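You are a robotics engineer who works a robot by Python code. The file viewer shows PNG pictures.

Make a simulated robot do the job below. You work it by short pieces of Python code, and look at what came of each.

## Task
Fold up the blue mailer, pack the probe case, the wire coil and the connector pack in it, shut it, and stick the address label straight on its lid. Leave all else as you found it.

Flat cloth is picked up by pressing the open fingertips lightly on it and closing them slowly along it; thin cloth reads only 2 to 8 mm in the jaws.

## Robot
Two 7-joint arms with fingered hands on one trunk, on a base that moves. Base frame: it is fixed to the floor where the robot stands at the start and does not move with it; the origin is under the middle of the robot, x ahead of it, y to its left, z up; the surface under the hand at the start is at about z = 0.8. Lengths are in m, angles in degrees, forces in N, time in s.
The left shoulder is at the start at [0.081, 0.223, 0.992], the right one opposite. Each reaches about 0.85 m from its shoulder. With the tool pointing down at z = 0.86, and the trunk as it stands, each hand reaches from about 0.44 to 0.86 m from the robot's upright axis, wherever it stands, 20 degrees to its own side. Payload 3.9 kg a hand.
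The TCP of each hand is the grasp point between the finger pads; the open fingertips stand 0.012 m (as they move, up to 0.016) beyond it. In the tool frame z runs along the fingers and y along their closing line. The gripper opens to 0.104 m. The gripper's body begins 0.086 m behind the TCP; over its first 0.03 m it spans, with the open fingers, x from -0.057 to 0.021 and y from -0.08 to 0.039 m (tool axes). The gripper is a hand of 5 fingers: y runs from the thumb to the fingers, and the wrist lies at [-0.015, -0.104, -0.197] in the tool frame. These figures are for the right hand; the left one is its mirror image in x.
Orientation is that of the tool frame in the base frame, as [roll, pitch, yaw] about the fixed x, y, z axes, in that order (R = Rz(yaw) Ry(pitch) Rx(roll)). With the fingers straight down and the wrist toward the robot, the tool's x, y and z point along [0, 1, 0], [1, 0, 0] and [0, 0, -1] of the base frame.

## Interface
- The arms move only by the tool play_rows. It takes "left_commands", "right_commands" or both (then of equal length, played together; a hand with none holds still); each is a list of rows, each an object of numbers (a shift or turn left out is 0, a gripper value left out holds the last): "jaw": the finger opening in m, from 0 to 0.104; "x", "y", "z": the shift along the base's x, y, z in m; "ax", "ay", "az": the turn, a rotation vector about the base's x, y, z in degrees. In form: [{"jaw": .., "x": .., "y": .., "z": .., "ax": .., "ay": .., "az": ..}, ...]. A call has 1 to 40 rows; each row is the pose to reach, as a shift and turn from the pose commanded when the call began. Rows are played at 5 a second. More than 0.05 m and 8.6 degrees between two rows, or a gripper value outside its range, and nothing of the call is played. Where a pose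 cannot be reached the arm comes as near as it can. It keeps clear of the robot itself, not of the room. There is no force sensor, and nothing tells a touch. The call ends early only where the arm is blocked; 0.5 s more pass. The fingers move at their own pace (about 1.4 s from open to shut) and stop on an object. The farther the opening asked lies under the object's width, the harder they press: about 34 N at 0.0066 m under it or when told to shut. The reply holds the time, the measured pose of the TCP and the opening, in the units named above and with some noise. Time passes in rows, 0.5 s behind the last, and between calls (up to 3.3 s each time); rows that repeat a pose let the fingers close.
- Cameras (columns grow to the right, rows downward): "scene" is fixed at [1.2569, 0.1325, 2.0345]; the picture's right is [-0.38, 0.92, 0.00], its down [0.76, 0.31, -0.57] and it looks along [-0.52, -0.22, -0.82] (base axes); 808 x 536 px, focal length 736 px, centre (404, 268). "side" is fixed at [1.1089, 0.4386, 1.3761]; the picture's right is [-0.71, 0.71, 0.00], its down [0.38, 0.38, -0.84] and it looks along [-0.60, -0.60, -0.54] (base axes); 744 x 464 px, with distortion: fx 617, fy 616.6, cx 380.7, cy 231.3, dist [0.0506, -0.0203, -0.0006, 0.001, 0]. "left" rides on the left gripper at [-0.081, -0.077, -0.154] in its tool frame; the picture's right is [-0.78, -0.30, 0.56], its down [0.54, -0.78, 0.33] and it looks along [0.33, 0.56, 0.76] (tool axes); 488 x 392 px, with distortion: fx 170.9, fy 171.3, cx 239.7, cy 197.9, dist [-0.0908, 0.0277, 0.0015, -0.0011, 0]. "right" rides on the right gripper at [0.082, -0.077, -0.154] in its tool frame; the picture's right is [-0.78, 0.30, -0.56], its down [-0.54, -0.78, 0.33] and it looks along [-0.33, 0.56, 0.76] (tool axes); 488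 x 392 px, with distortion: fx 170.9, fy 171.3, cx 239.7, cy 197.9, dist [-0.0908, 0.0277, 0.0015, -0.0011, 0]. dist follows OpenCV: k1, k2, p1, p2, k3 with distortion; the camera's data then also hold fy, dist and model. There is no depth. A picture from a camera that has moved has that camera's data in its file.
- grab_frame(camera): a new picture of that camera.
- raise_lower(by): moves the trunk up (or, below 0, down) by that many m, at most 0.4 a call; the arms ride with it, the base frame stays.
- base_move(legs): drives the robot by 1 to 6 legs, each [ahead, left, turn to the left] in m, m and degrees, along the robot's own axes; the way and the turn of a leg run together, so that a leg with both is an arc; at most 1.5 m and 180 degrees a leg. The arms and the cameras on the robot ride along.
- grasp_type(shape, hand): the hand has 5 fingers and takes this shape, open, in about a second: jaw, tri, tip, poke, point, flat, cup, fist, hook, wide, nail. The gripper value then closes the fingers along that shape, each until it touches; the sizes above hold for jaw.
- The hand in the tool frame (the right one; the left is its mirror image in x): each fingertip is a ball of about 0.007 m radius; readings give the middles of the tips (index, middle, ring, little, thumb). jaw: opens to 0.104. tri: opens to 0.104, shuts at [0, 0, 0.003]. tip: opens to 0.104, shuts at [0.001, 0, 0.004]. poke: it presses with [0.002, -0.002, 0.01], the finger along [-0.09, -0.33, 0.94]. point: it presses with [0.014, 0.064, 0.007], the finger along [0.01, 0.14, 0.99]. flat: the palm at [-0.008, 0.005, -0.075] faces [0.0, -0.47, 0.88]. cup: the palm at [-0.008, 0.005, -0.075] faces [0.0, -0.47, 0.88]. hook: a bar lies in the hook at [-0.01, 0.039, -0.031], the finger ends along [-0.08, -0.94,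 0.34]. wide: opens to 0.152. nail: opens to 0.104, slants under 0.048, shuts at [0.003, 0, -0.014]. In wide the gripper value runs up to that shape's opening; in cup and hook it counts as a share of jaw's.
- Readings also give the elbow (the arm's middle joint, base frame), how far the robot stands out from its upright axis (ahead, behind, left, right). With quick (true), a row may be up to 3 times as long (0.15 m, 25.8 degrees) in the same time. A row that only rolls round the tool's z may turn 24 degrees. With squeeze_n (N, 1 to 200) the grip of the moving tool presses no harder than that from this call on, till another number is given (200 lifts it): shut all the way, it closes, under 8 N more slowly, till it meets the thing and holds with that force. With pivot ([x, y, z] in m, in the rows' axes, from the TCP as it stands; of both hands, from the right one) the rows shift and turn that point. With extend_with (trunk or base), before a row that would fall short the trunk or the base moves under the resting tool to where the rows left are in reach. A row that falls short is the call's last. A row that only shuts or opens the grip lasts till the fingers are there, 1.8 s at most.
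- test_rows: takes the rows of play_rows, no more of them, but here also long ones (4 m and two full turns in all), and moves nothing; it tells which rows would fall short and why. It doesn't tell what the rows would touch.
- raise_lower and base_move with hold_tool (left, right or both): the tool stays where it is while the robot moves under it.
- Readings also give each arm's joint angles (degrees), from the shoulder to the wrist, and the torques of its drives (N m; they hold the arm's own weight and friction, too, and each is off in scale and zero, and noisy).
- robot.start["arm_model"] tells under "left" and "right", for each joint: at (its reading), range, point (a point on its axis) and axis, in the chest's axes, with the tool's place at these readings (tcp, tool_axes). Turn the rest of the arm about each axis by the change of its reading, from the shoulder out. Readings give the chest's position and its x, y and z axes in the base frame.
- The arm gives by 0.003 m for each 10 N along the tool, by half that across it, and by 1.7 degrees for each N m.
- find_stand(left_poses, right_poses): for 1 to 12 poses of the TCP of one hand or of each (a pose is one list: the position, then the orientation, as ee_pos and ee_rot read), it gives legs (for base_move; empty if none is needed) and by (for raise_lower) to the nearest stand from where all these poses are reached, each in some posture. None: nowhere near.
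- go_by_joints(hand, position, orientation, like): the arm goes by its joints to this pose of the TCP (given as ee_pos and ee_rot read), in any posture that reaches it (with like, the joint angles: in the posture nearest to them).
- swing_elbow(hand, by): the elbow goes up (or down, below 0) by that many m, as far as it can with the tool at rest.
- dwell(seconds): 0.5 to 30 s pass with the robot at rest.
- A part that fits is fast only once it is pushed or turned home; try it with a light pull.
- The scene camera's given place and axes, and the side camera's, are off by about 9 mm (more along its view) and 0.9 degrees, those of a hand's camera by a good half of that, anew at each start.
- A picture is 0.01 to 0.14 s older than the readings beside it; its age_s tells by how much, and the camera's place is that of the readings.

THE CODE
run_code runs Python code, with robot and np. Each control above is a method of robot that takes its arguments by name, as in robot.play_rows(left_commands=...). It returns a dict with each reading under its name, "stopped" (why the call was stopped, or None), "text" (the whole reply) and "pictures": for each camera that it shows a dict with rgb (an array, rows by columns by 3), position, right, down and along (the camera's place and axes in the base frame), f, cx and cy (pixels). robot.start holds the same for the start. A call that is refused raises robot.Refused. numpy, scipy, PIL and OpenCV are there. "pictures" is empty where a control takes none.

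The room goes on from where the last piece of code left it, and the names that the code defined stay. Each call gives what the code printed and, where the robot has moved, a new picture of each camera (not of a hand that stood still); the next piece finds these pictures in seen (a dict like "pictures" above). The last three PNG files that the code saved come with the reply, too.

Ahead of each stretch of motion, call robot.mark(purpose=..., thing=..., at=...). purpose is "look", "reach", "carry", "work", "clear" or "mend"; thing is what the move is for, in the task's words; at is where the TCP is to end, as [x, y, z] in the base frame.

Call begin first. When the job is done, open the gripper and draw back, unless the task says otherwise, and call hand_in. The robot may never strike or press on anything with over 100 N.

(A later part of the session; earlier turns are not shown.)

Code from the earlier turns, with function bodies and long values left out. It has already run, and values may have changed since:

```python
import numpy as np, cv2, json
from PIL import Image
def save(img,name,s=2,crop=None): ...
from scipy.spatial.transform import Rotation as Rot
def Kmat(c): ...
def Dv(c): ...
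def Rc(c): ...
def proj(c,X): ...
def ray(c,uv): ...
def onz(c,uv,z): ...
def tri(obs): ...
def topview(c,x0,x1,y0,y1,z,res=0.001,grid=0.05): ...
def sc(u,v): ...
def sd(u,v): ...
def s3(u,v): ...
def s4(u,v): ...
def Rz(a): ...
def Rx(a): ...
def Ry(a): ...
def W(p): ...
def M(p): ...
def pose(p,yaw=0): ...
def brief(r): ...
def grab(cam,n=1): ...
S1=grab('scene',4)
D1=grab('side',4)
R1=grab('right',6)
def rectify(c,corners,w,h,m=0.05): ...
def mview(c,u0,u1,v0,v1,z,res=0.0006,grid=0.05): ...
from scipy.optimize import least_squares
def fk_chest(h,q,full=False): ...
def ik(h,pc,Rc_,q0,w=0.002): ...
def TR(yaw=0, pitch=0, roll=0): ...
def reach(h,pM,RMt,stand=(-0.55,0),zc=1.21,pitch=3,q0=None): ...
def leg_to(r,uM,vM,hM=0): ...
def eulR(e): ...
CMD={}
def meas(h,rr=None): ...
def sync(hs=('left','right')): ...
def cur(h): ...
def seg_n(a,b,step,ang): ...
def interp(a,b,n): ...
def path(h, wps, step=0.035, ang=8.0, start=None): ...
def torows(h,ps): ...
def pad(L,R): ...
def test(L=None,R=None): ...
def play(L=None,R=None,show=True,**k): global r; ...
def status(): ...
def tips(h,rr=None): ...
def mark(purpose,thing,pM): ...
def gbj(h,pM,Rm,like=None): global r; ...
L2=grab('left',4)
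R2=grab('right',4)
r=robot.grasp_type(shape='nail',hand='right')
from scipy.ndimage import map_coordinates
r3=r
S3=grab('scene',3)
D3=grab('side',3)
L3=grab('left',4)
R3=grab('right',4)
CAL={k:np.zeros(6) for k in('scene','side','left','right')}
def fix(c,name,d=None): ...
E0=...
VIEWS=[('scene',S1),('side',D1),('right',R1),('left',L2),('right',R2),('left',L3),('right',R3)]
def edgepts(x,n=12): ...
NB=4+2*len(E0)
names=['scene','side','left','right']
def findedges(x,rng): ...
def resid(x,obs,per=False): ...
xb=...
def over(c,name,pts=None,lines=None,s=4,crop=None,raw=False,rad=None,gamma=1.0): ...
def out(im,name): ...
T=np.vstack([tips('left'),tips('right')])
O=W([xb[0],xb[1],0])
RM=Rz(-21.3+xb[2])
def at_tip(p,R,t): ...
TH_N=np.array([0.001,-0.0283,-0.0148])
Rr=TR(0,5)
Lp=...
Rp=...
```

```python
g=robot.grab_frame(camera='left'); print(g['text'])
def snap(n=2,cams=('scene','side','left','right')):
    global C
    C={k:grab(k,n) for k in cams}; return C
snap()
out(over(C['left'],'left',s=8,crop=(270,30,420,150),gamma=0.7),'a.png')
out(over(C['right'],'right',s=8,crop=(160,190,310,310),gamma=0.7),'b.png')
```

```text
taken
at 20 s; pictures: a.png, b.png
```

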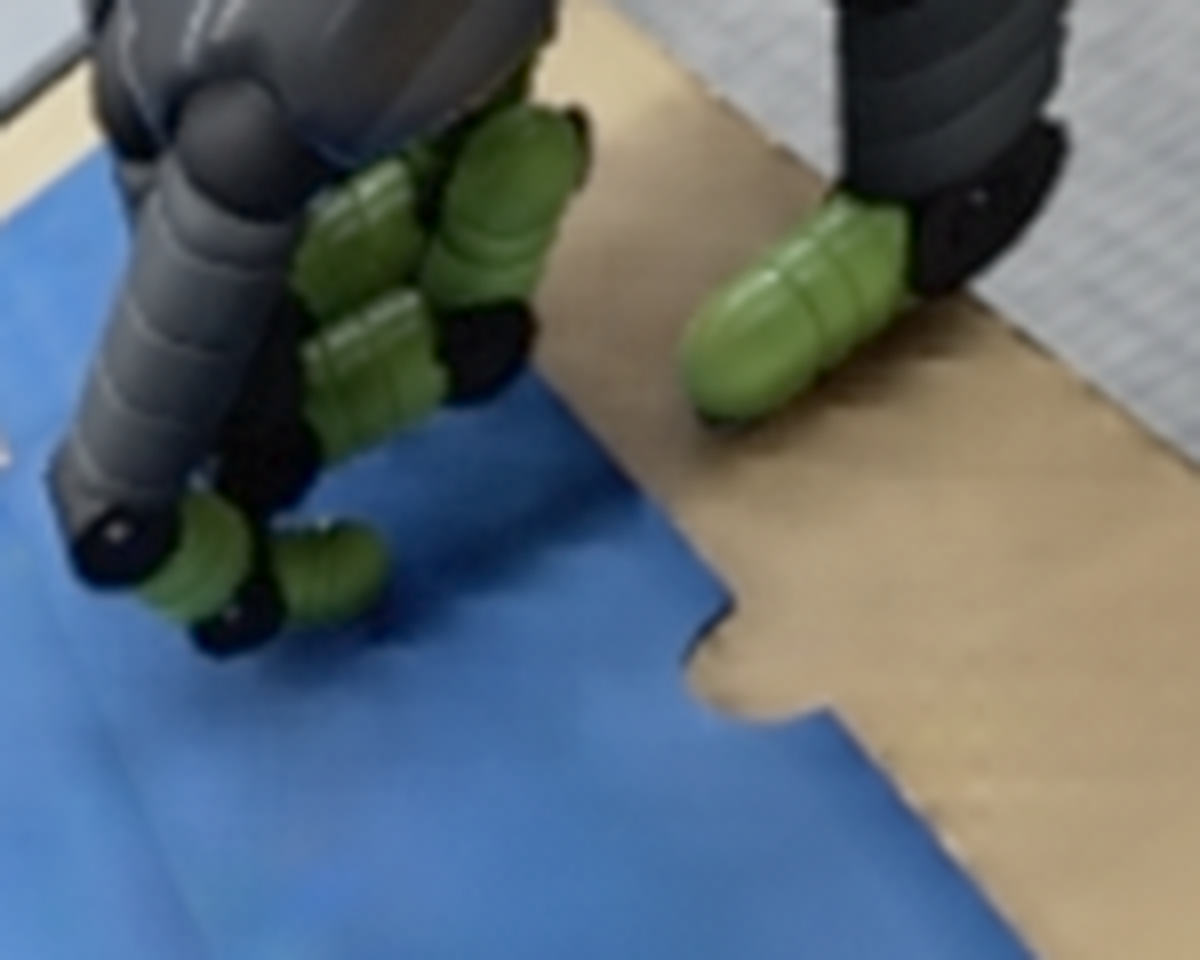

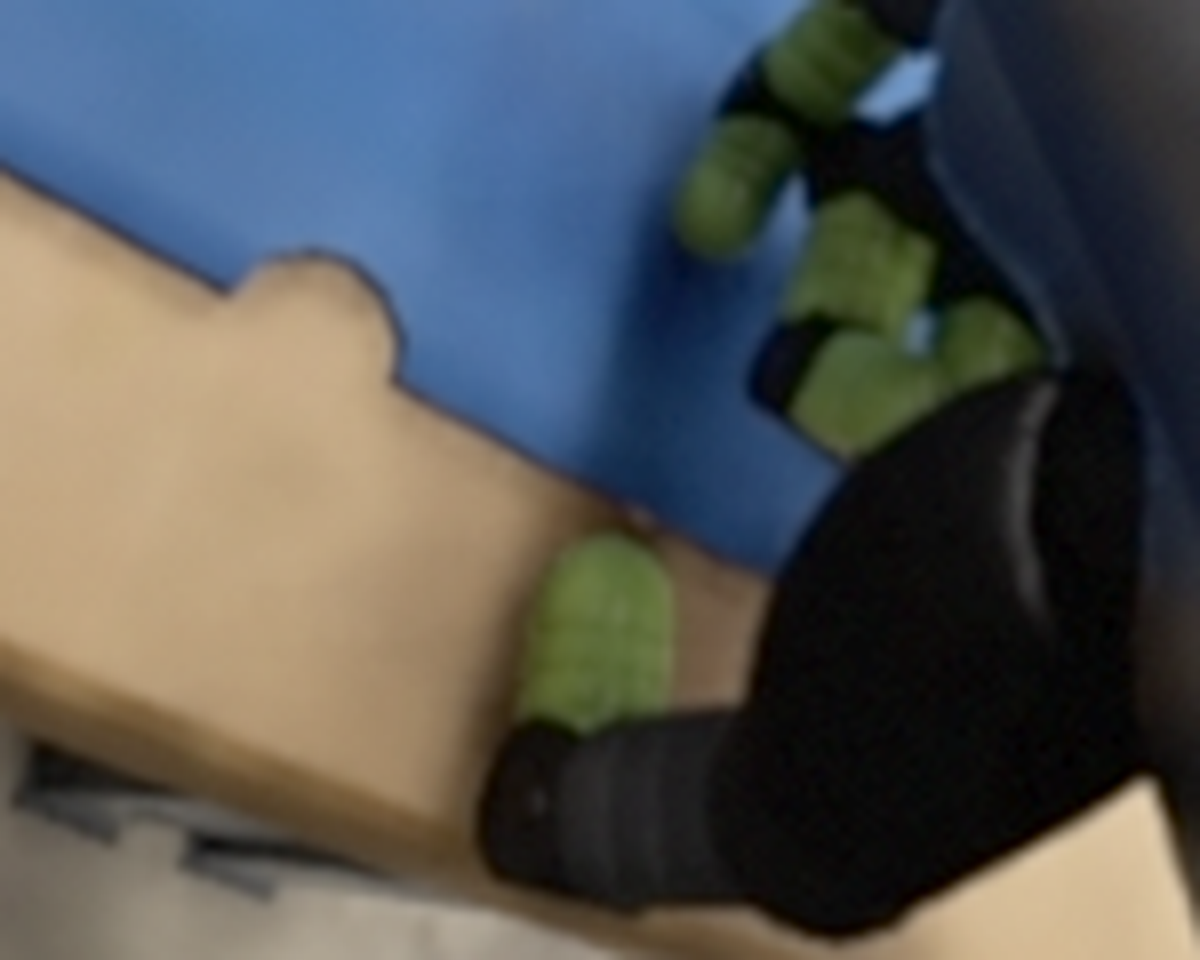

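```python
MNT={}
for h,c in(('left',L3),('right',R3)):
    p,R=meas(h,r3); MNT[h]=(R.T@(c['position']-p),Rc(c)@R); print(MNT[h])
MNT['left']=(np.array([-0.0814,-0.0770,-0.1545]),MNT['left'][1]) if False else MNT['left']
def fresh(h,n=1):
    ps=[]
    for i in range(n):
        c=robot.grab_frame(camera=h)['pictures'][h]; R=Rc(c).T@MNT[h][1]; ps.append(c['position']-R@MNT[h][0])
    p=np.mean(ps,0); print(h,'fresh err mm',np.round((p-CMD[h][0])@RM*1000,1),'M',np.round(M(p),4)); return M(p),RM.T@R
fresh('left');fresh('right')
def rel(h,d,n=1,jaw=None): 
    return path(h,[(cur(h)[0]+d,None,jaw,-n)])
play(rel('left',[0,0,-0.002],2),rel('right',[0,0,-0.002],2)); print(r['right_fingertips'],r['left_fingertips'])
fresh('left');fresh('right')
```

```text
(array([-0.08048859, -0.07638801, -0.15536778]), array([[-0.77608136, -0.29833016,  0.55560493],
       [ 0.53625801, -0.7758079 ,  0.33248977],
       [ 0.33185097,  0.55598671,  0.76207199]]))
(array([ 0.08253721, -0.07811733, -0.15256389]), array([[-0.77615901,  0.29597995, -0.55675224],
       [-0.53439783, -0.77742794,  0.33169981],
       [-0.33465825,  0.55497899,  0.76157874]]))
left fresh err mm [-3.2  0.1  1.4] M [0.0018 0.0751 0.0119]
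right fresh err mm [-1.2 -2.5  1.6] M [-0.1477 -0.0435 -0.0037]
t 21.3 stopped: None
left M [0.0037, 0.0743, 0.0126] err mm [-1.3, -0.7, 4.1] deg [0.1, 0.3, 0.1] w 0.0403 jaw q [47, 29, -55, 84, 75, -65, -43] tau [10.64, 1.03, 4.67, 2.92, 0.18, 0.44, -0.11] elb [-0.26, 0.37, 0.21]
right M [-0.1463, -0.0417, -0.0075] err mm [0.2, -0.7, -0.2] deg [0.1, 0.2, -0.0] w 0.0406 nail q [29, 28, -77, 124, -9, -93, 78] tau [8.05, -0.34, 3.53, 6.02, -0.55, 0.27, -0.08] elb [-0.34, -0.35, 0.14]
[[0.0023, 0.0271, -0.0145], [-0.0091, -0.004, -0.0474], [-0.0249, -0.0069, -0.0553], [-0.0374, -0.0077, -0.0616], [0.001, -0.0283, -0.0148]] [[-0.0067, 0.0273, 0.0037], [0.0109, 0.0274, 0.0042], [0.0273, 0.0285, -0.0004], [0.0427, 0.03, -0.0127], [0.0003, -0.0269, 0.0037]]
left fresh err mm [-2.1 -0.4  3.3] M [0.0029 0.0746 0.0118]
right fresh err mm [-0.9 -2.2  0.4] M [-0.1474 -0.0432 -0.0069]
at 21 s; pictures: scene, side
```

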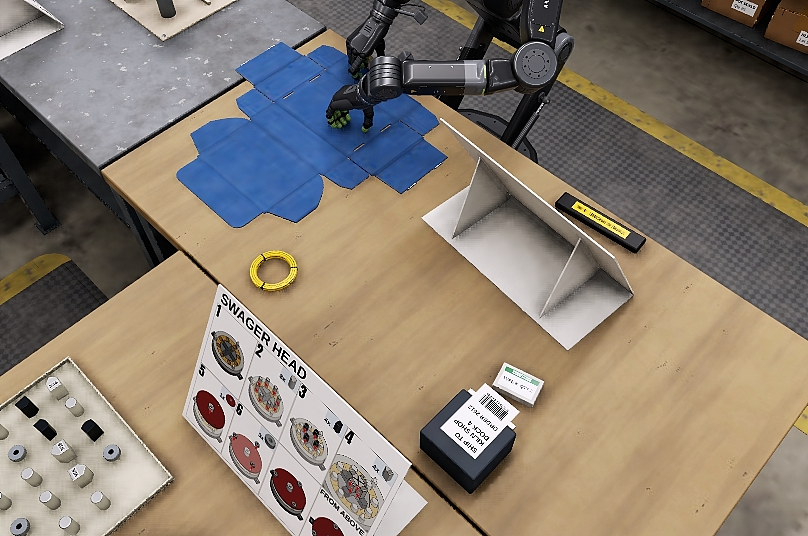

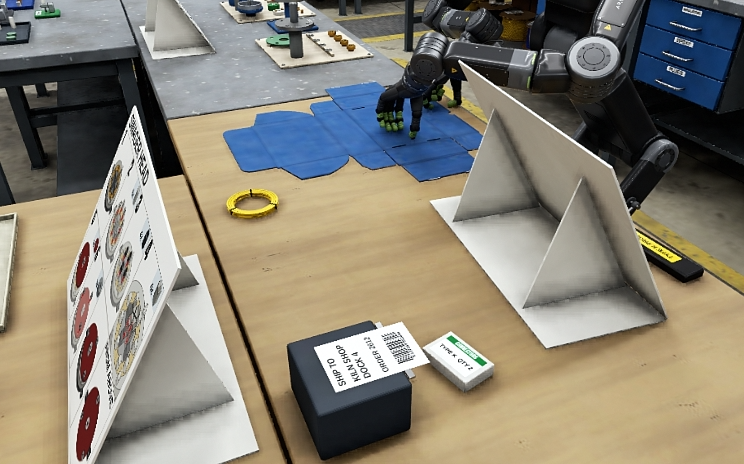

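```python
snap(3)
T=np.vstack([tips('left'),tips('right')])
a=over(R3,'right',s=10,crop=(205,240,275,315),gamma=0.7); b=over(C['right'],'right',s=10,crop=(205,240,275,315),gamma=0.7)
out(np.hstack([a,b]),'a.png')
out(over(C['left'],'left',T,s=10,crop=(280,45,410,125),gamma=0.7,rad=0.007),'b.png')
def gcent(c,box):
    im=c['rgb'][box[1]:box[3],box[0]:box[2]].astype(float); w=np.clip((im[...,1]-np.maximum(im[...,0],im[...,2]))/(im[...,1]+10)-0.06,0,0.06)
    Y,X=np.mgrid[box[1]:box[3],box[0]:box[2]]; return (w*X).sum()/w.sum(),(w*Y).sum()/w.sum()
print(gcent(R3,(220,250,250,285)),gcent(C['right'],(220,250,250,285)))
```

```text
(np.float64(234.27656354853187), np.float64(270.41940794745597)) (np.float64(234.73710851310304), np.float64(270.1186595668539))
at 21 s; pictures: a.png, b.png
```

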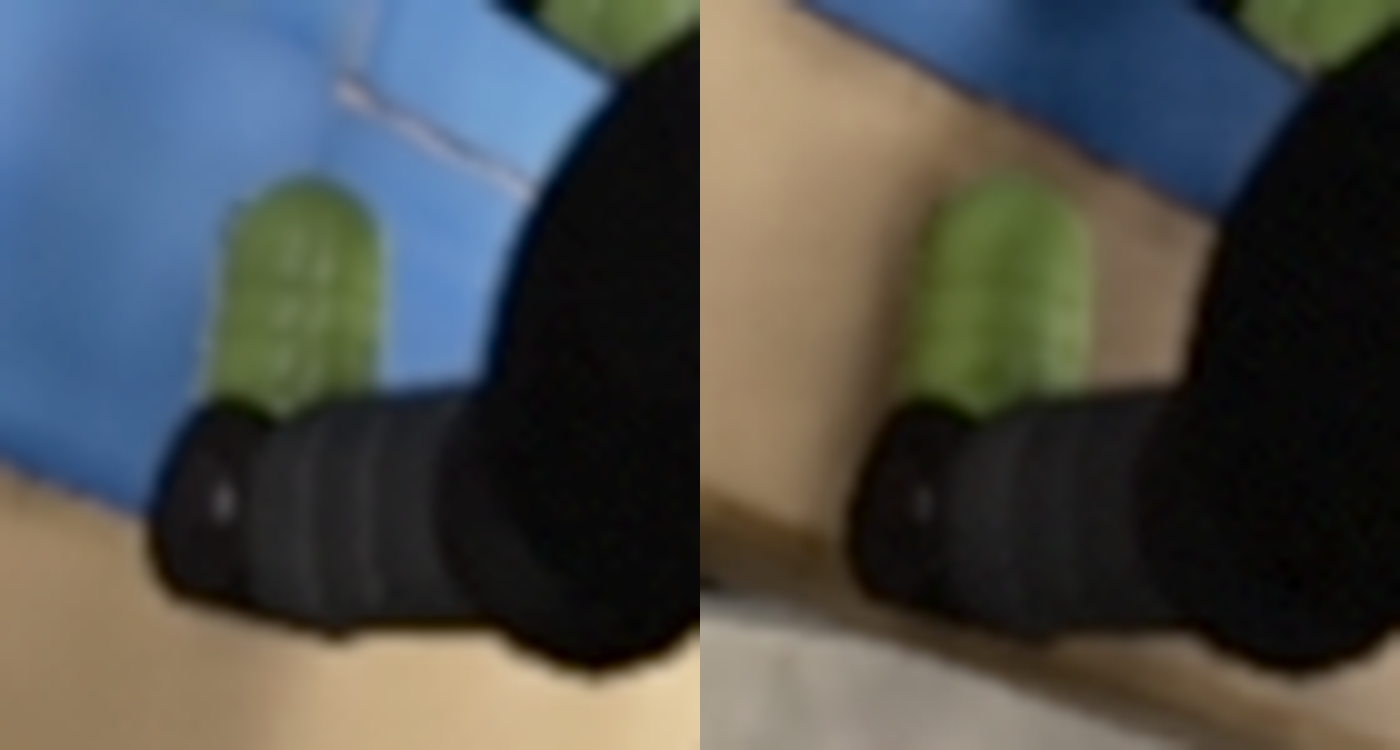

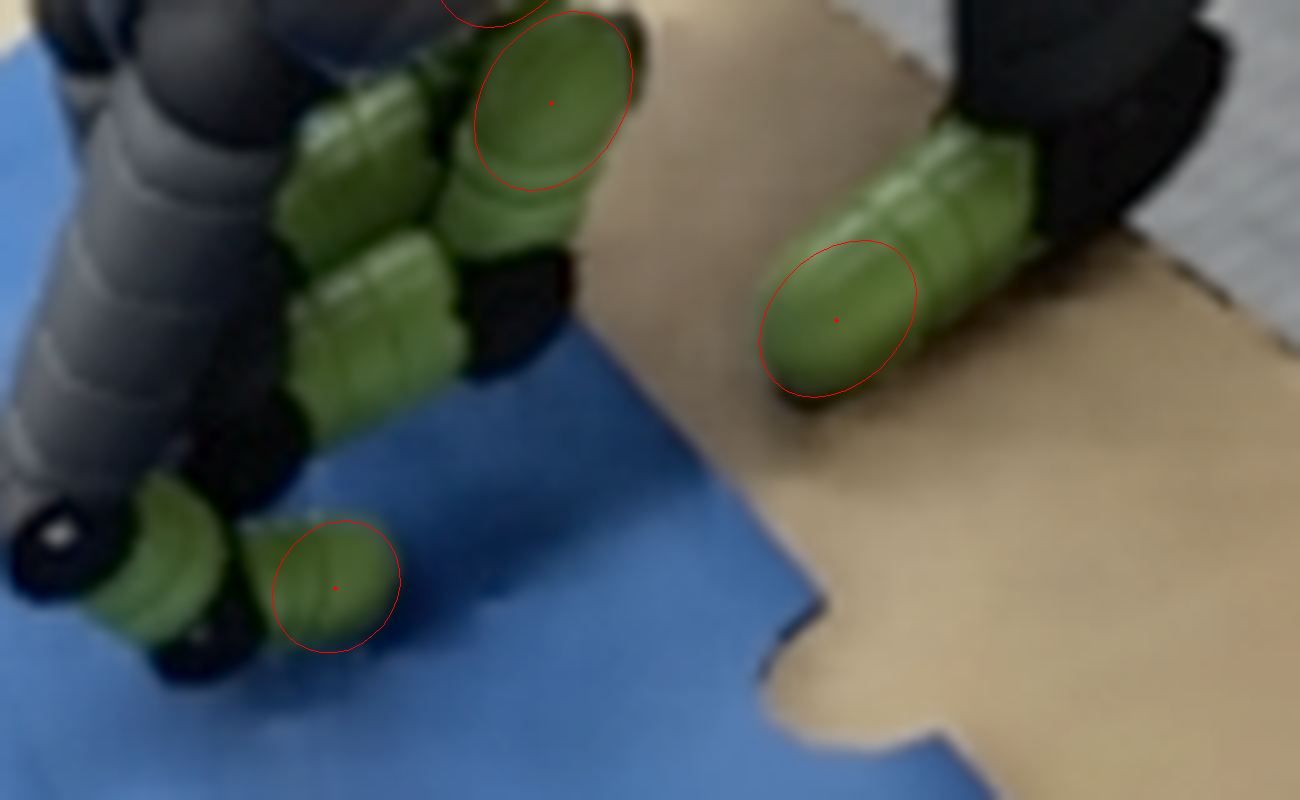

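```python
mark('work','blue mailer',at_tip([-0.160,-0.04,0.0045],Rr,TH_N))
Rp=path('right',[(at_tip([-0.169,-0.04,0.0043],Rr,TH_N),None,None,0.007),(at_tip([-0.160,-0.04,0.0043],Rr,TH_N),None,None,0.003)])
play(None,Rp); print(r['right_fingertips'])
snap(3);T=np.vstack([tips('left'),tips('right')])
out(over(C['left'],'left',T,s=10,crop=(270,45,400,135),gamma=0.7,rad=0.007),'b.png')
out(over(C['right'],'right',s=8,crop=(160,190,310,310),gamma=0.7),'a.png')
print(gcent(C['right'],(220,250,250,285)))
```

```text
t 22.9 stopped: None
left M [0.0047, 0.0747, 0.0111] err mm [-0.3, -0.3, 2.6] deg [-0.0, 0.2, 0.2] w 0.04 jaw q [47, 29, -55, 84, 74, -65, -43] tau [9.49, 1.58, 4.19, 3.74, 0.3, 0.02, -0.05] elb [-0.26, 0.37, 0.21]
right M [-0.1313, -0.0408, -0.0073] err mm [-0.8, 0.2, 0.7] deg [0.1, 0.3, -0.0] w 0.0406 nail q [30, 27, -76, 122, -7, -92, 77] tau [10.4, -0.16, 4.68, 5.28, -0.99, 0.45, -0.03] elb [-0.33, -0.35, 0.14]
[[0.0023, 0.0271, -0.0145], [-0.0091, -0.004, -0.0474], [-0.0249, -0.0069, -0.0553], [-0.0374, -0.0077, -0.0616], [0.0028, -0.0291, -0.015]]
(np.float64(234.12320811816582), np.float64(269.5140431127815))
at 23 s; pictures: scene, right, side, b.png, a.png
```

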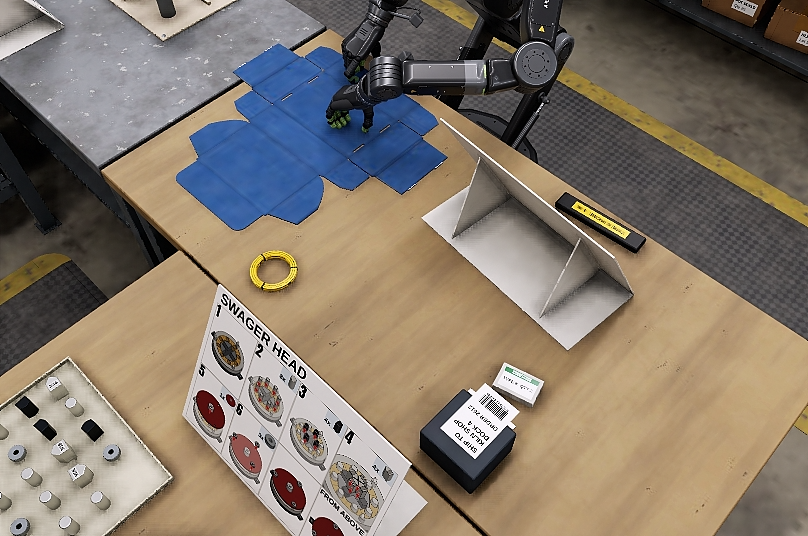

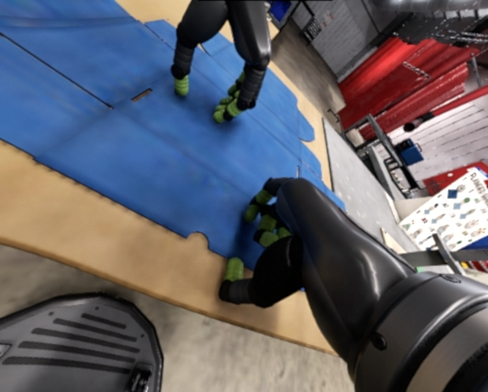

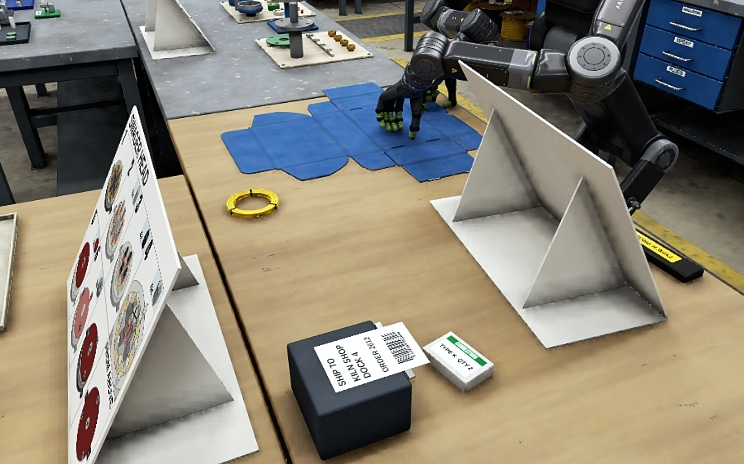

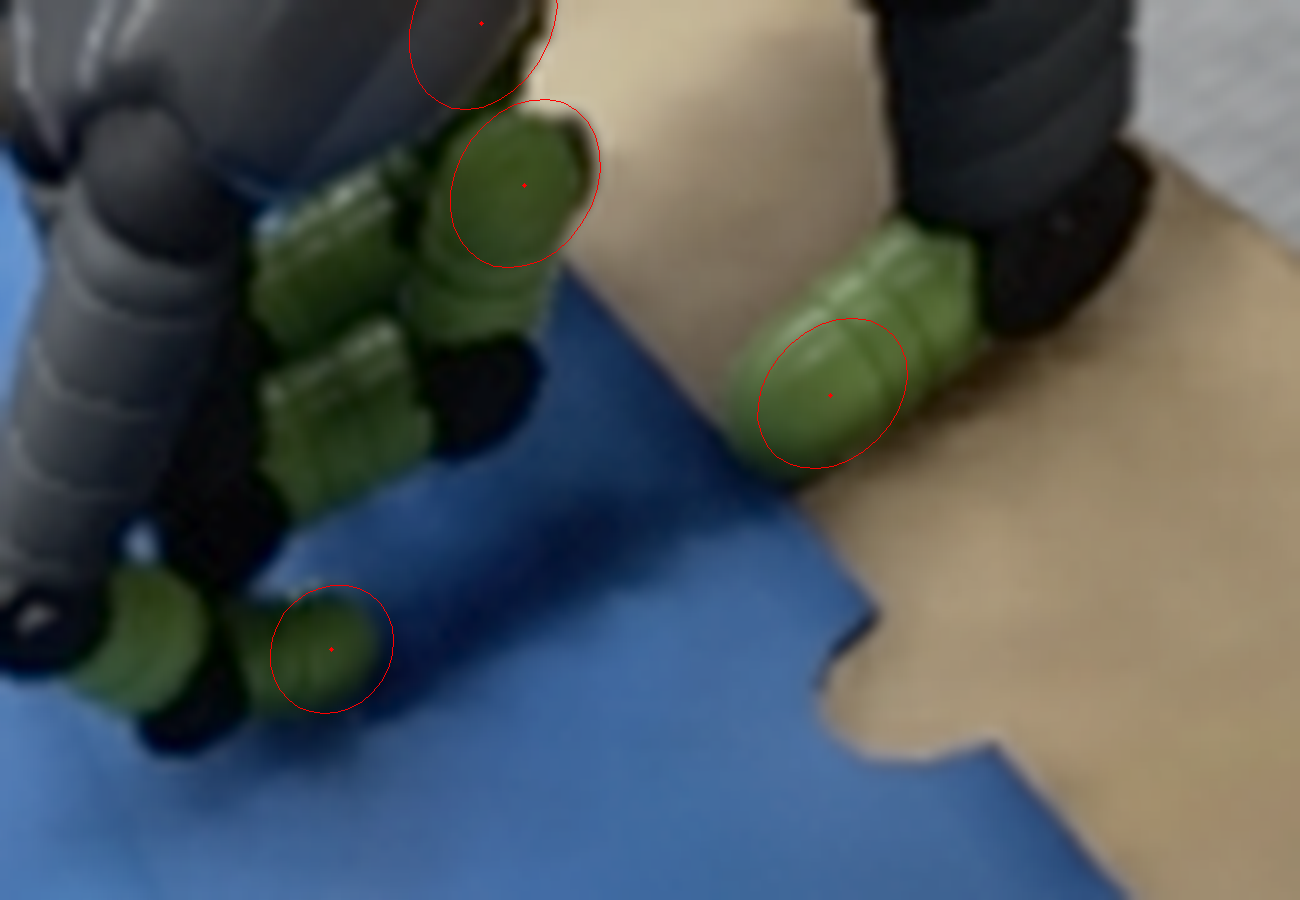

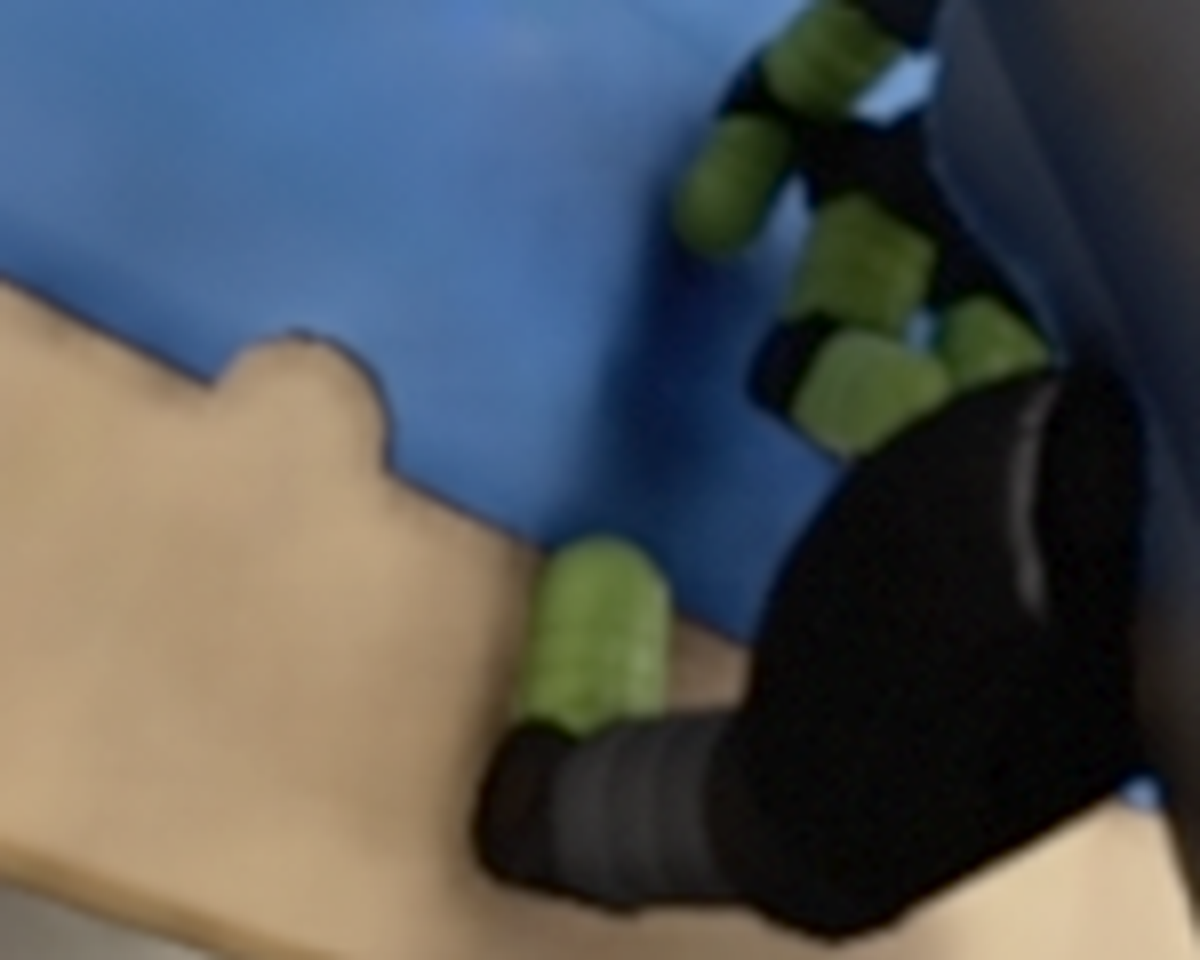

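```python
out(mview(fix(L2,'left'),-0.17,0.40,-0.02,0.31,0.0005,0.00035,grid=0.02),'a.png')
out(mview(fix(L3,'left'),-0.17,0.17,-0.02,0.31,0.0005,0.00025,grid=0.02),'b.png')
```

```text
at 23 s; pictures: a.png, b.png
```

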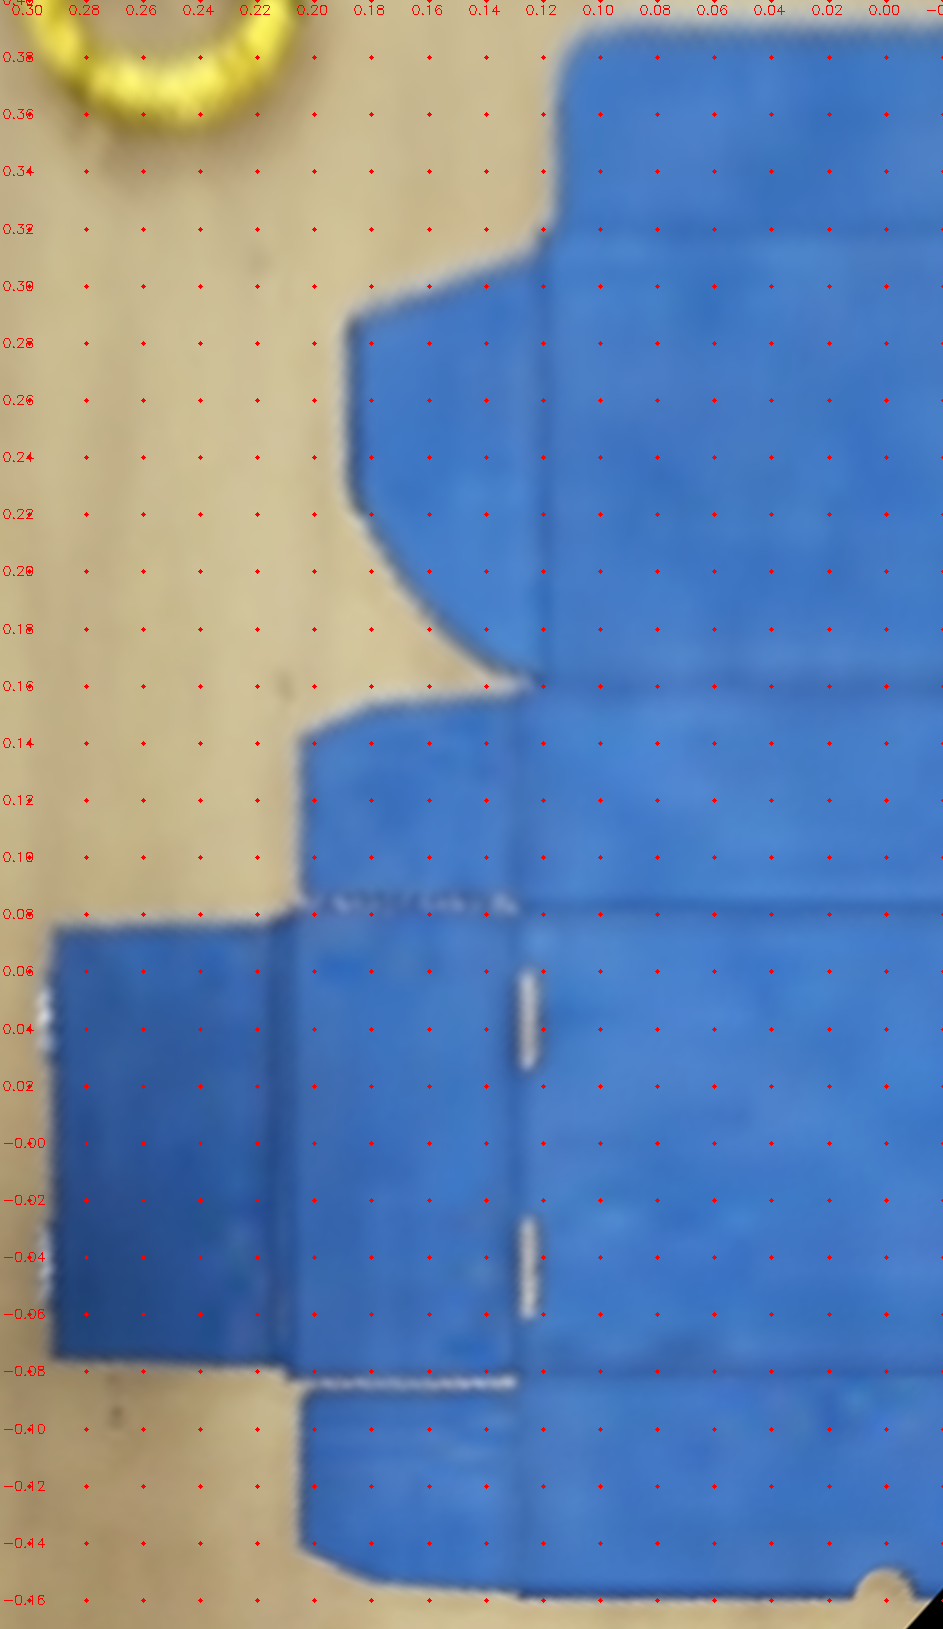

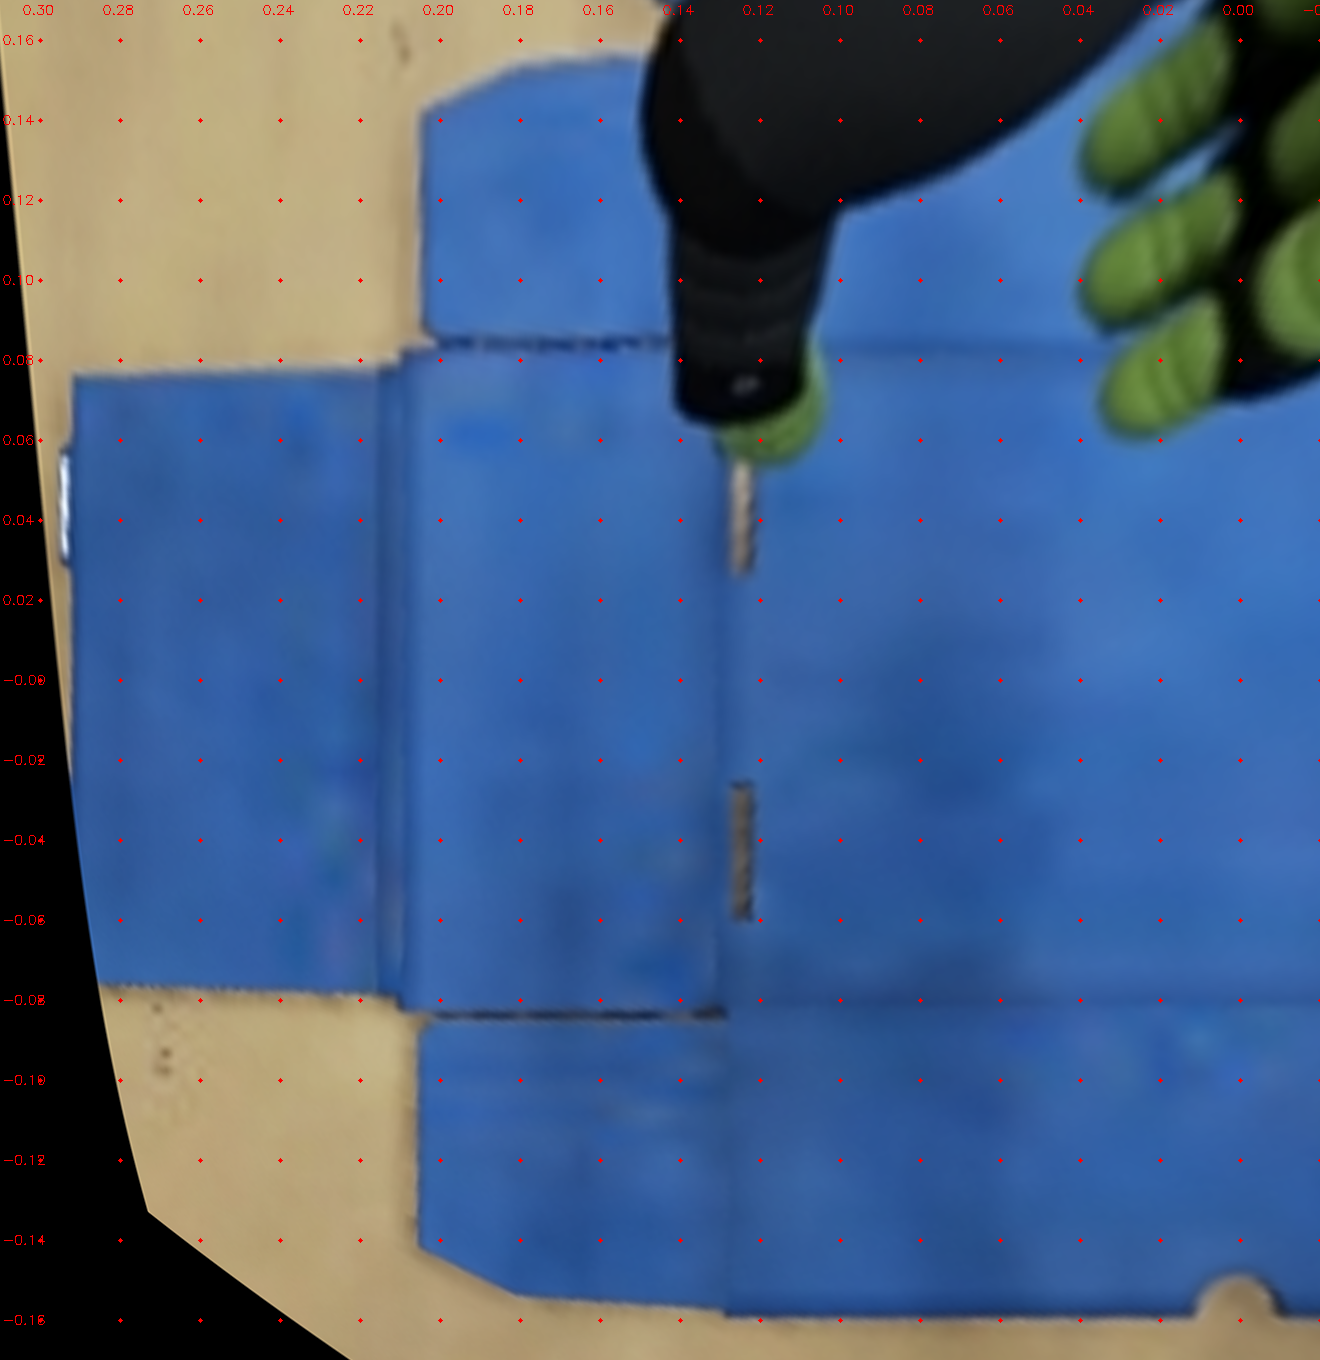

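```python
PAN={}
def addp(n,par,a,b,poly): PAN[n]=(par,np.array([*a,0.]),np.array([*b,0.]),np.c_[np.array(poly),np.zeros(len(poly))])
addp('base',None,(0,0),(0,1),[(-.0815,-.1305),(.0815,-.1305),(.0815,.1305),(-.0815,.1305)])
addp('F','base',(-.0815,0),(-.0815,1),[(-.0815,.1285),(-.159,.1285),(-.159,-.1285),(-.0815,-.1285)])
addp('B','base',(.0815,0),(.0815,-1),[(.0815,.1285),(.16,.1285),(.16,-.1285),(.0815,-.1285)])
addp('lid','B',(.16,0),(.16,-1),[(.16,.12),(.318,.12),(.318,-.12),(.16,-.12)])
addp('T','lid',(.318,0),(.318,-1),[(.318,.1155),(.372,.1145),(.385,.109),(.390,.097),(.390,-.097),(.385,-.109),(.372,-.1145),(.318,-.1155)])
for s,n in((1,'l'),(-1,'r')):
    m=lambda L_:[(a,b*s) for a,b in L_]
    addp('EF'+n,'F',(0,.1285*s),(s,.1285*s),m([(-.0855,.1285),(-.0855,.205),(-.142,.205),(-.154,.18),(-.157,.1285)]))
    addp('EB'+n,'B',(0,.1285*s),(s,.1285*s),m([(.0855,.1285),(.0855,.205),(.142,.205),(.154,.18),(.157,.1285)]))
    addp('S'+n,'base',(0,.1305*s),(s,.1305*s),m([(-.083,.1305),(-.083,.209),(.083,.209),(.083,.1305)]))
    addp('K'+n,'S'+n,(0,.209*s),(s,.209*s),m([(-.079,.209),(-.079,.215),(.079,.215),(.079,.209)]))
    addp('I'+n,'K'+n,(0,.215*s),(s,.215*s),m([(-.078,.215),(-.076,.2915),(.076,.2915),(.078,.215)]))
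    addp('W'+n,'lid',(0,.12*s),(s,.12*s),m([(.162,.12),(.166,.137),(.187,.161),(.225,.187),(.288,.187),(.311,.12)]))
ST={k:0. for k in PAN if k!='base'}; ST.update(u=0.,v=0.,yaw=0.,z=0.0005,rx=0.,ry=0.)
def frames(st):
    Fr={'base':(Rz(st['yaw'])@Ry(st['ry'])@Rx(st['rx']),np.array([st['u'],st['v'],st['z']]))}
    for n,(par,a,b,poly) in PAN.items():
        if par is None: continue
        R,t=Fr[par]; ax=(b-a)/np.linalg.norm(b-a); Ri=Rot.from_rotvec(ax*np.radians(st[n])).as_matrix()
        Fr[n]=(R@Ri,t+R@(a-Ri@a))
    return Fr
def polys(st):
    Fr=frames(st); return {n:PAN[n][3]@Fr[n][0].T+Fr[n][1] for n in PAN}
def lines(st,only=None): return [np.vstack([p,p[:1]]) for n,p in polys(st).items() if only is None or n in only]
def onp(n,u,v,w=0,st=None):
    R,t=frames(st or ST)[n]; return R@np.array([u,v,w])+t
SM={}
for n,(par,a,b,poly) in PAN.items():
    ps=[];ns=[];c0=poly.mean(0)
    for i in range(len(poly)):
        A,B=poly[i],poly[(i+1)%len(poly)]; Ln=np.linalg.norm(B-A)
        if Ln<0.012: continue
        t=(B-A)/Ln; nn=np.array([-t[1],t[0],0]); nn*=np.sign(nn@(A-c0)); k=max(2,int(Ln/0.008))
        for f in (np.arange(k)+.5)/k: ps.append(A+(B-A)*f); ns.append(nn)
    if ps: SM[n]=(np.array(ps),np.array(ns))
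def samples(st):
    Fr=frames(st); return np.vstack([SM[n][0]@Fr[n][0].T+Fr[n][1] for n in SM]),np.vstack([SM[n][1]@Fr[n][0].T for n in SM]),np.vstack([np.cross(SM[n][1],[0,0,1])@Fr[n][0].T for n in SM])
SMN=np.concatenate([[n]*len(SM[n][0]) for n in SM])
def fit(keys,cams=None,rngs=(6,4,2.5,1.5),st=None,skip=(),quiet=False,prior=1.0):
    st=dict(st or ST); cams=cams or list(C); CC={k:fix(C[k],k) for k in cams}
    scl=np.array([0.001 if k in('u','v','z') else 1. for k in keys]); x0=np.array([st[k] for k in keys])/scl; x=x0.copy()
    mk=lambda x:{**st,**dict(zip(keys,x*scl))}
    for rng in rngs:
        P_,N_,T_=samples(mk(x)); obs={}; pl=polys(mk(x))
        for k,cc in CC.items():
            uv=proj(cc,W(P_)); t=proj(cc,W(P_+T_*1e-3))-uv; t/=np.linalg.norm(t,axis=1,keepdims=True)+1e-12; n=np.c_[-t[:,1],t[:,0]]
            n*=np.sign(((proj(cc,W(P_+N_*1e-3))-uv)*n).sum(1))[:,None]
            im=cc['rgb'].astype(float); bl=im[...,2]-im[...,0]; lum=im.mean(2); H_,W_=bl.shape
            msk=np.zeros((H_,W_),np.uint8)
            for p in pl.values():
                pp=np.vstack([np.linspace(p[i],p[(i+1)%len(p)],6) for i in range(len(p))]); q=proj(cc,W(pp))
                if q.min()>-900: cv2.fillPoly(msk,[np.round(q*8).astype(np.int32)],1,shift=3)
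            s=np.arange(-rng-2.5,rng+2.51,0.25); o=[]
            for i in range(len(uv)):
                if SMN[i] in skip or not(8<uv[i,0]<W_-8 and 8<uv[i,1]<H_-8): continue
                e=np.round(uv[i]+2.5*n[i]).astype(int)
                if msk[e[1],e[0]]: continue
                q=uv[i]+s[:,None]*n[i]; b=map_coordinates(bl,[q[:,1],q[:,0]],order=1,mode='nearest'); l=map_coordinates(lum,[q[:,1],q[:,0]],order=1,mode='nearest')
                j=np.argmax(b[6:-14]-b[14:-6])
                if b[j]<28 or b[j+20]>16 or l[j+20]<60: continue
                mid=(b[j]+b[j+20])/2; sg=b[j:j+21]; m=np.where((sg[:-1]>=mid)&(sg[1:]<mid))[0]
                if len(m)==0: continue
                m=m[0]; ss=s[j+m]+0.25*(sg[m]-mid)/(sg[m]-sg[m+1]); o.append([i,*(uv[i]+ss*n[i]),*n[i]])
            if o: obs[k]=np.array(o)
        def f(x,per=False):
            P_=W(samples(mk(x))[0]); o_=[((proj(CC[k],P_[o[:,0].astype(int)])-o[:,1:3])*o[:,3:5]).sum(1) for k,o in obs.items()]
            return o_ if per else np.r_[np.concatenate(o_),(x-x0)*0.03*prior]
        x=least_squares(f,x,loss='cauchy',f_scale=max(0.7,rng/3)).x
    res=mk(x)
    if not quiet:
        cnt=np.concatenate([SMN[o[:,0].astype(int)] for o in obs.values()])
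        print({k:(round(float(res[k]),4 if k in('u','v','z') else 1),int((cnt==k).sum())) if k in PAN else round(float(res[k]),4 if k in('u','v','z') else 2) for k in keys},[(k,len(o),round(float(np.median(abs(o))),2)) for k,o in zip(obs,f(x,True))])
    return res
CROP={'scene':(150,0,480,260),'side':(200,0,530,220)}
def view(st=None,ln=True,hands=('left','right'),gamma=0.8):
    L_=lines(st or ST) if ln else None
    a=over(C['scene'],'scene',lines=L_,s=3,crop=CROP['scene'],gamma=gamma); b=over(C['side'],'side',lines=L_,s=3,crop=CROP['side'],gamma=gamma)
    out(np.vstack([a,b]),'a.png')
    for h,nm in zip(hands,('b.png','c.png')): out(over(C[h],h,lines=L_,s=2.5,gamma=gamma),nm)
ST=fit(['u','v','yaw'])
e=onp('F',-0.159,-0.04); print('edge',e,'thumb',tips('right')[4])
Rp=path('right',[(cur('right')[0]+[0.0005,0,0.004],None,None,0.002),(cur('right')[0]+[0.002,0,0.012],None,None,0.004)])
play(None,Rp); snap(2); ST=fit(['u','v','yaw','F'])
out(over(C['left'],'left',s=8,crop=(260,20,420,150),gamma=0.7),'b.png')
```

```text
{'u': 0.0048, 'v': 0.0012, 'yaw': 0.85} [('scene', 233, 0.2), ('side', 227, 0.23), ('left', 99, 0.36), ('right', 122, 0.22)]
edge [-0.15356355 -0.04120492  0.0005    ] thumb [-0.16151074 -0.03796348  0.00527002]
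t 24.6 stopped: None
left M [0.0047, 0.075, 0.0115] err mm [-0.3, -0.0, 3.0] deg [-0.2, 0.3, 0.2] w 0.0389 jaw q [47, 29, -55, 84, 75, -65, -43] tau [10.09, 1.23, 3.38, 2.64, 0.16, 0.0, -0.12] elb [-0.26, 0.37, 0.21]
right M [-0.1284, -0.0404, 0.0054] err mm [0.1, 0.6, 1.4] deg [0.1, 0.2, -0.0] w 0.0403 nail q [31, 27, -75, 123, -6, -94, 76] tau [8.87, -1.06, 4.21, 5.56, -0.49, 0.29, -0.09] elb [-0.33, -0.35, 0.15]
{'u': 0.0071, 'v': 0.0016, 'yaw': 1.19, 'F': (1.7, 74)} [('scene', 240, 0.21), ('side', 229, 0.21), ('left', 104, 0.34), ('right', 120, 0.29)]
at 25 s; pictures: scene, right, side, b.png
```

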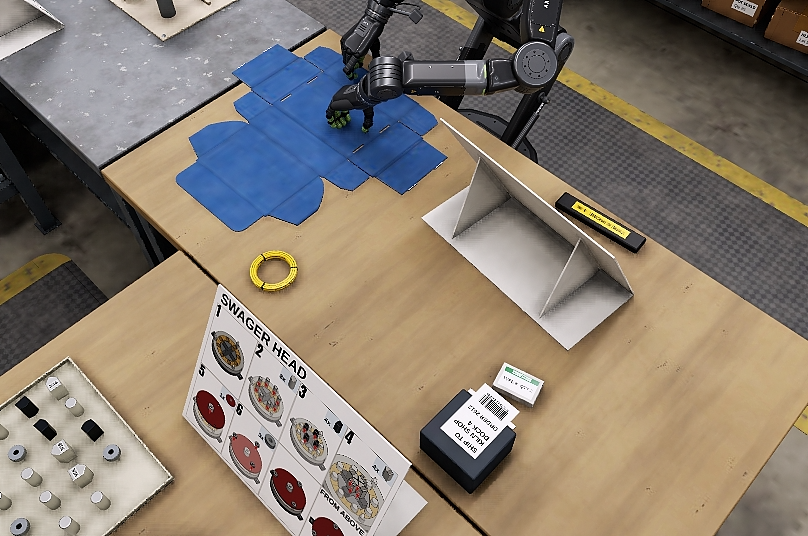

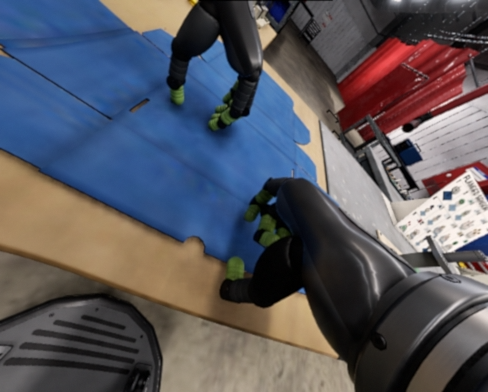

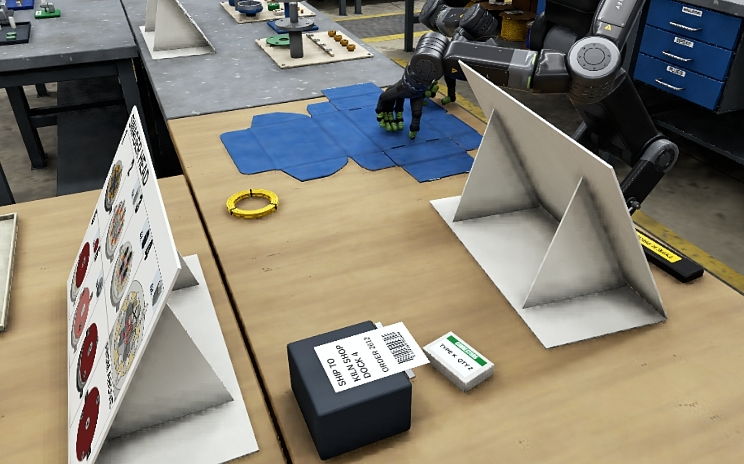

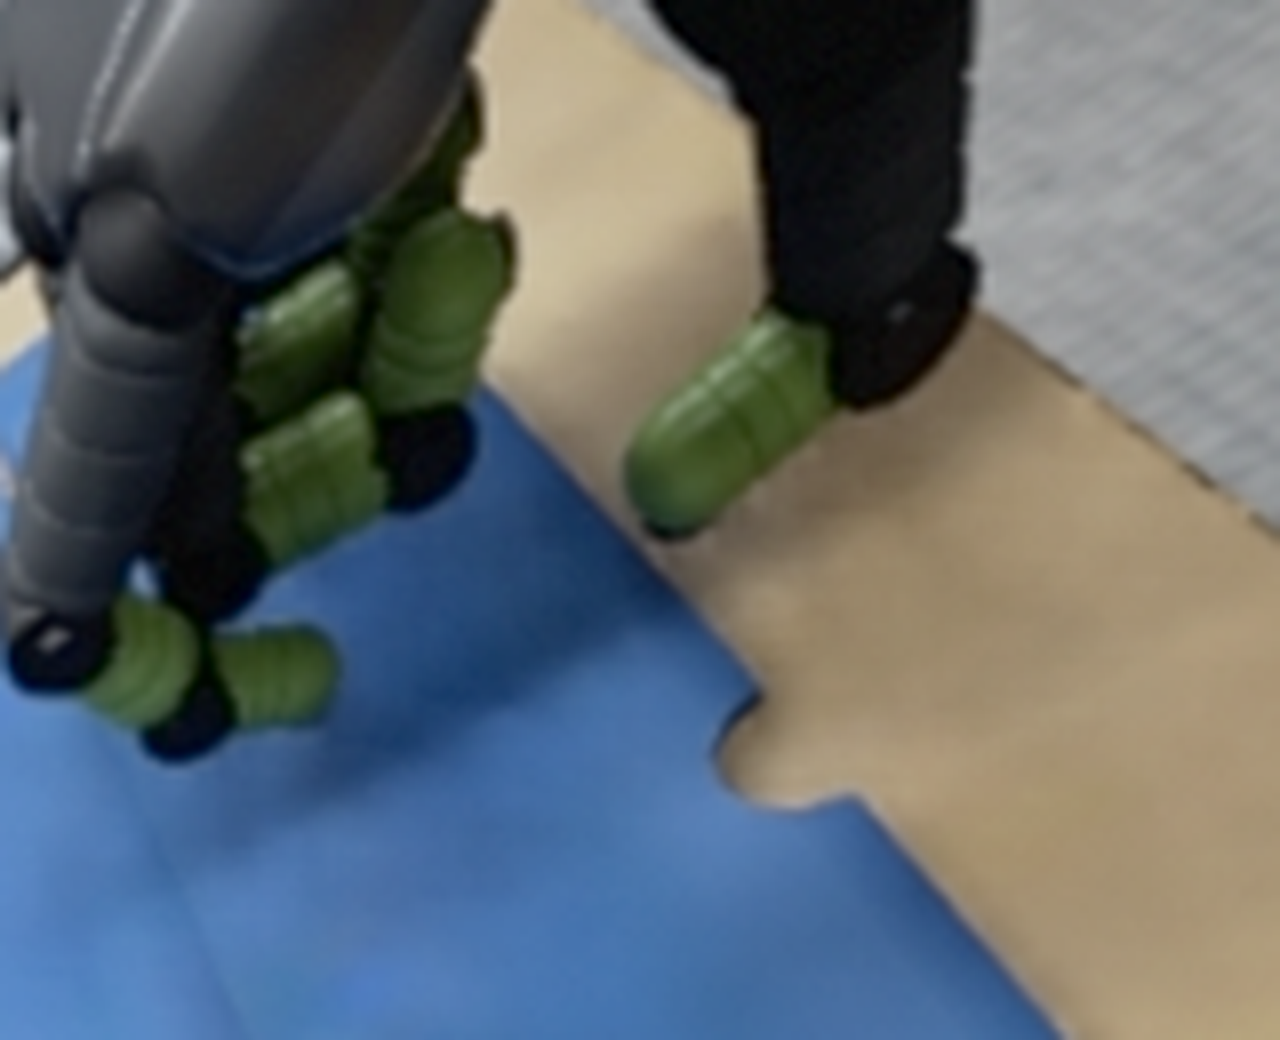

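```python
print(r['left_fingertips'])
out(mview(fix(L2,'left'),-0.25,0.2,-0.1,0.85,-0.0015,0.0007,grid=0.05),'a.png')
out(mview(fix(S1,'scene'),-0.25,0.55,-0.6,0.45,-0.0015,0.0007,grid=0.05),'b.png')
print(M(onz(fix(R3,'right'),[(90+100/4,1170/4),(90+400/4,1280/4)],0.8015)))
```

```text
[[-0.0062, 0.0274, 0.0054], [0.0106, 0.0276, 0.0032], [0.0273, 0.0285, -0.0004], [0.0427, 0.03, -0.0127], [0.0003, -0.0269, 0.0037]]
[[-0.20349037  0.01006519 -0.0015    ]
 [-0.20538838 -0.09080655 -0.0015    ]]
at 25 s; pictures: a.png, b.png
```

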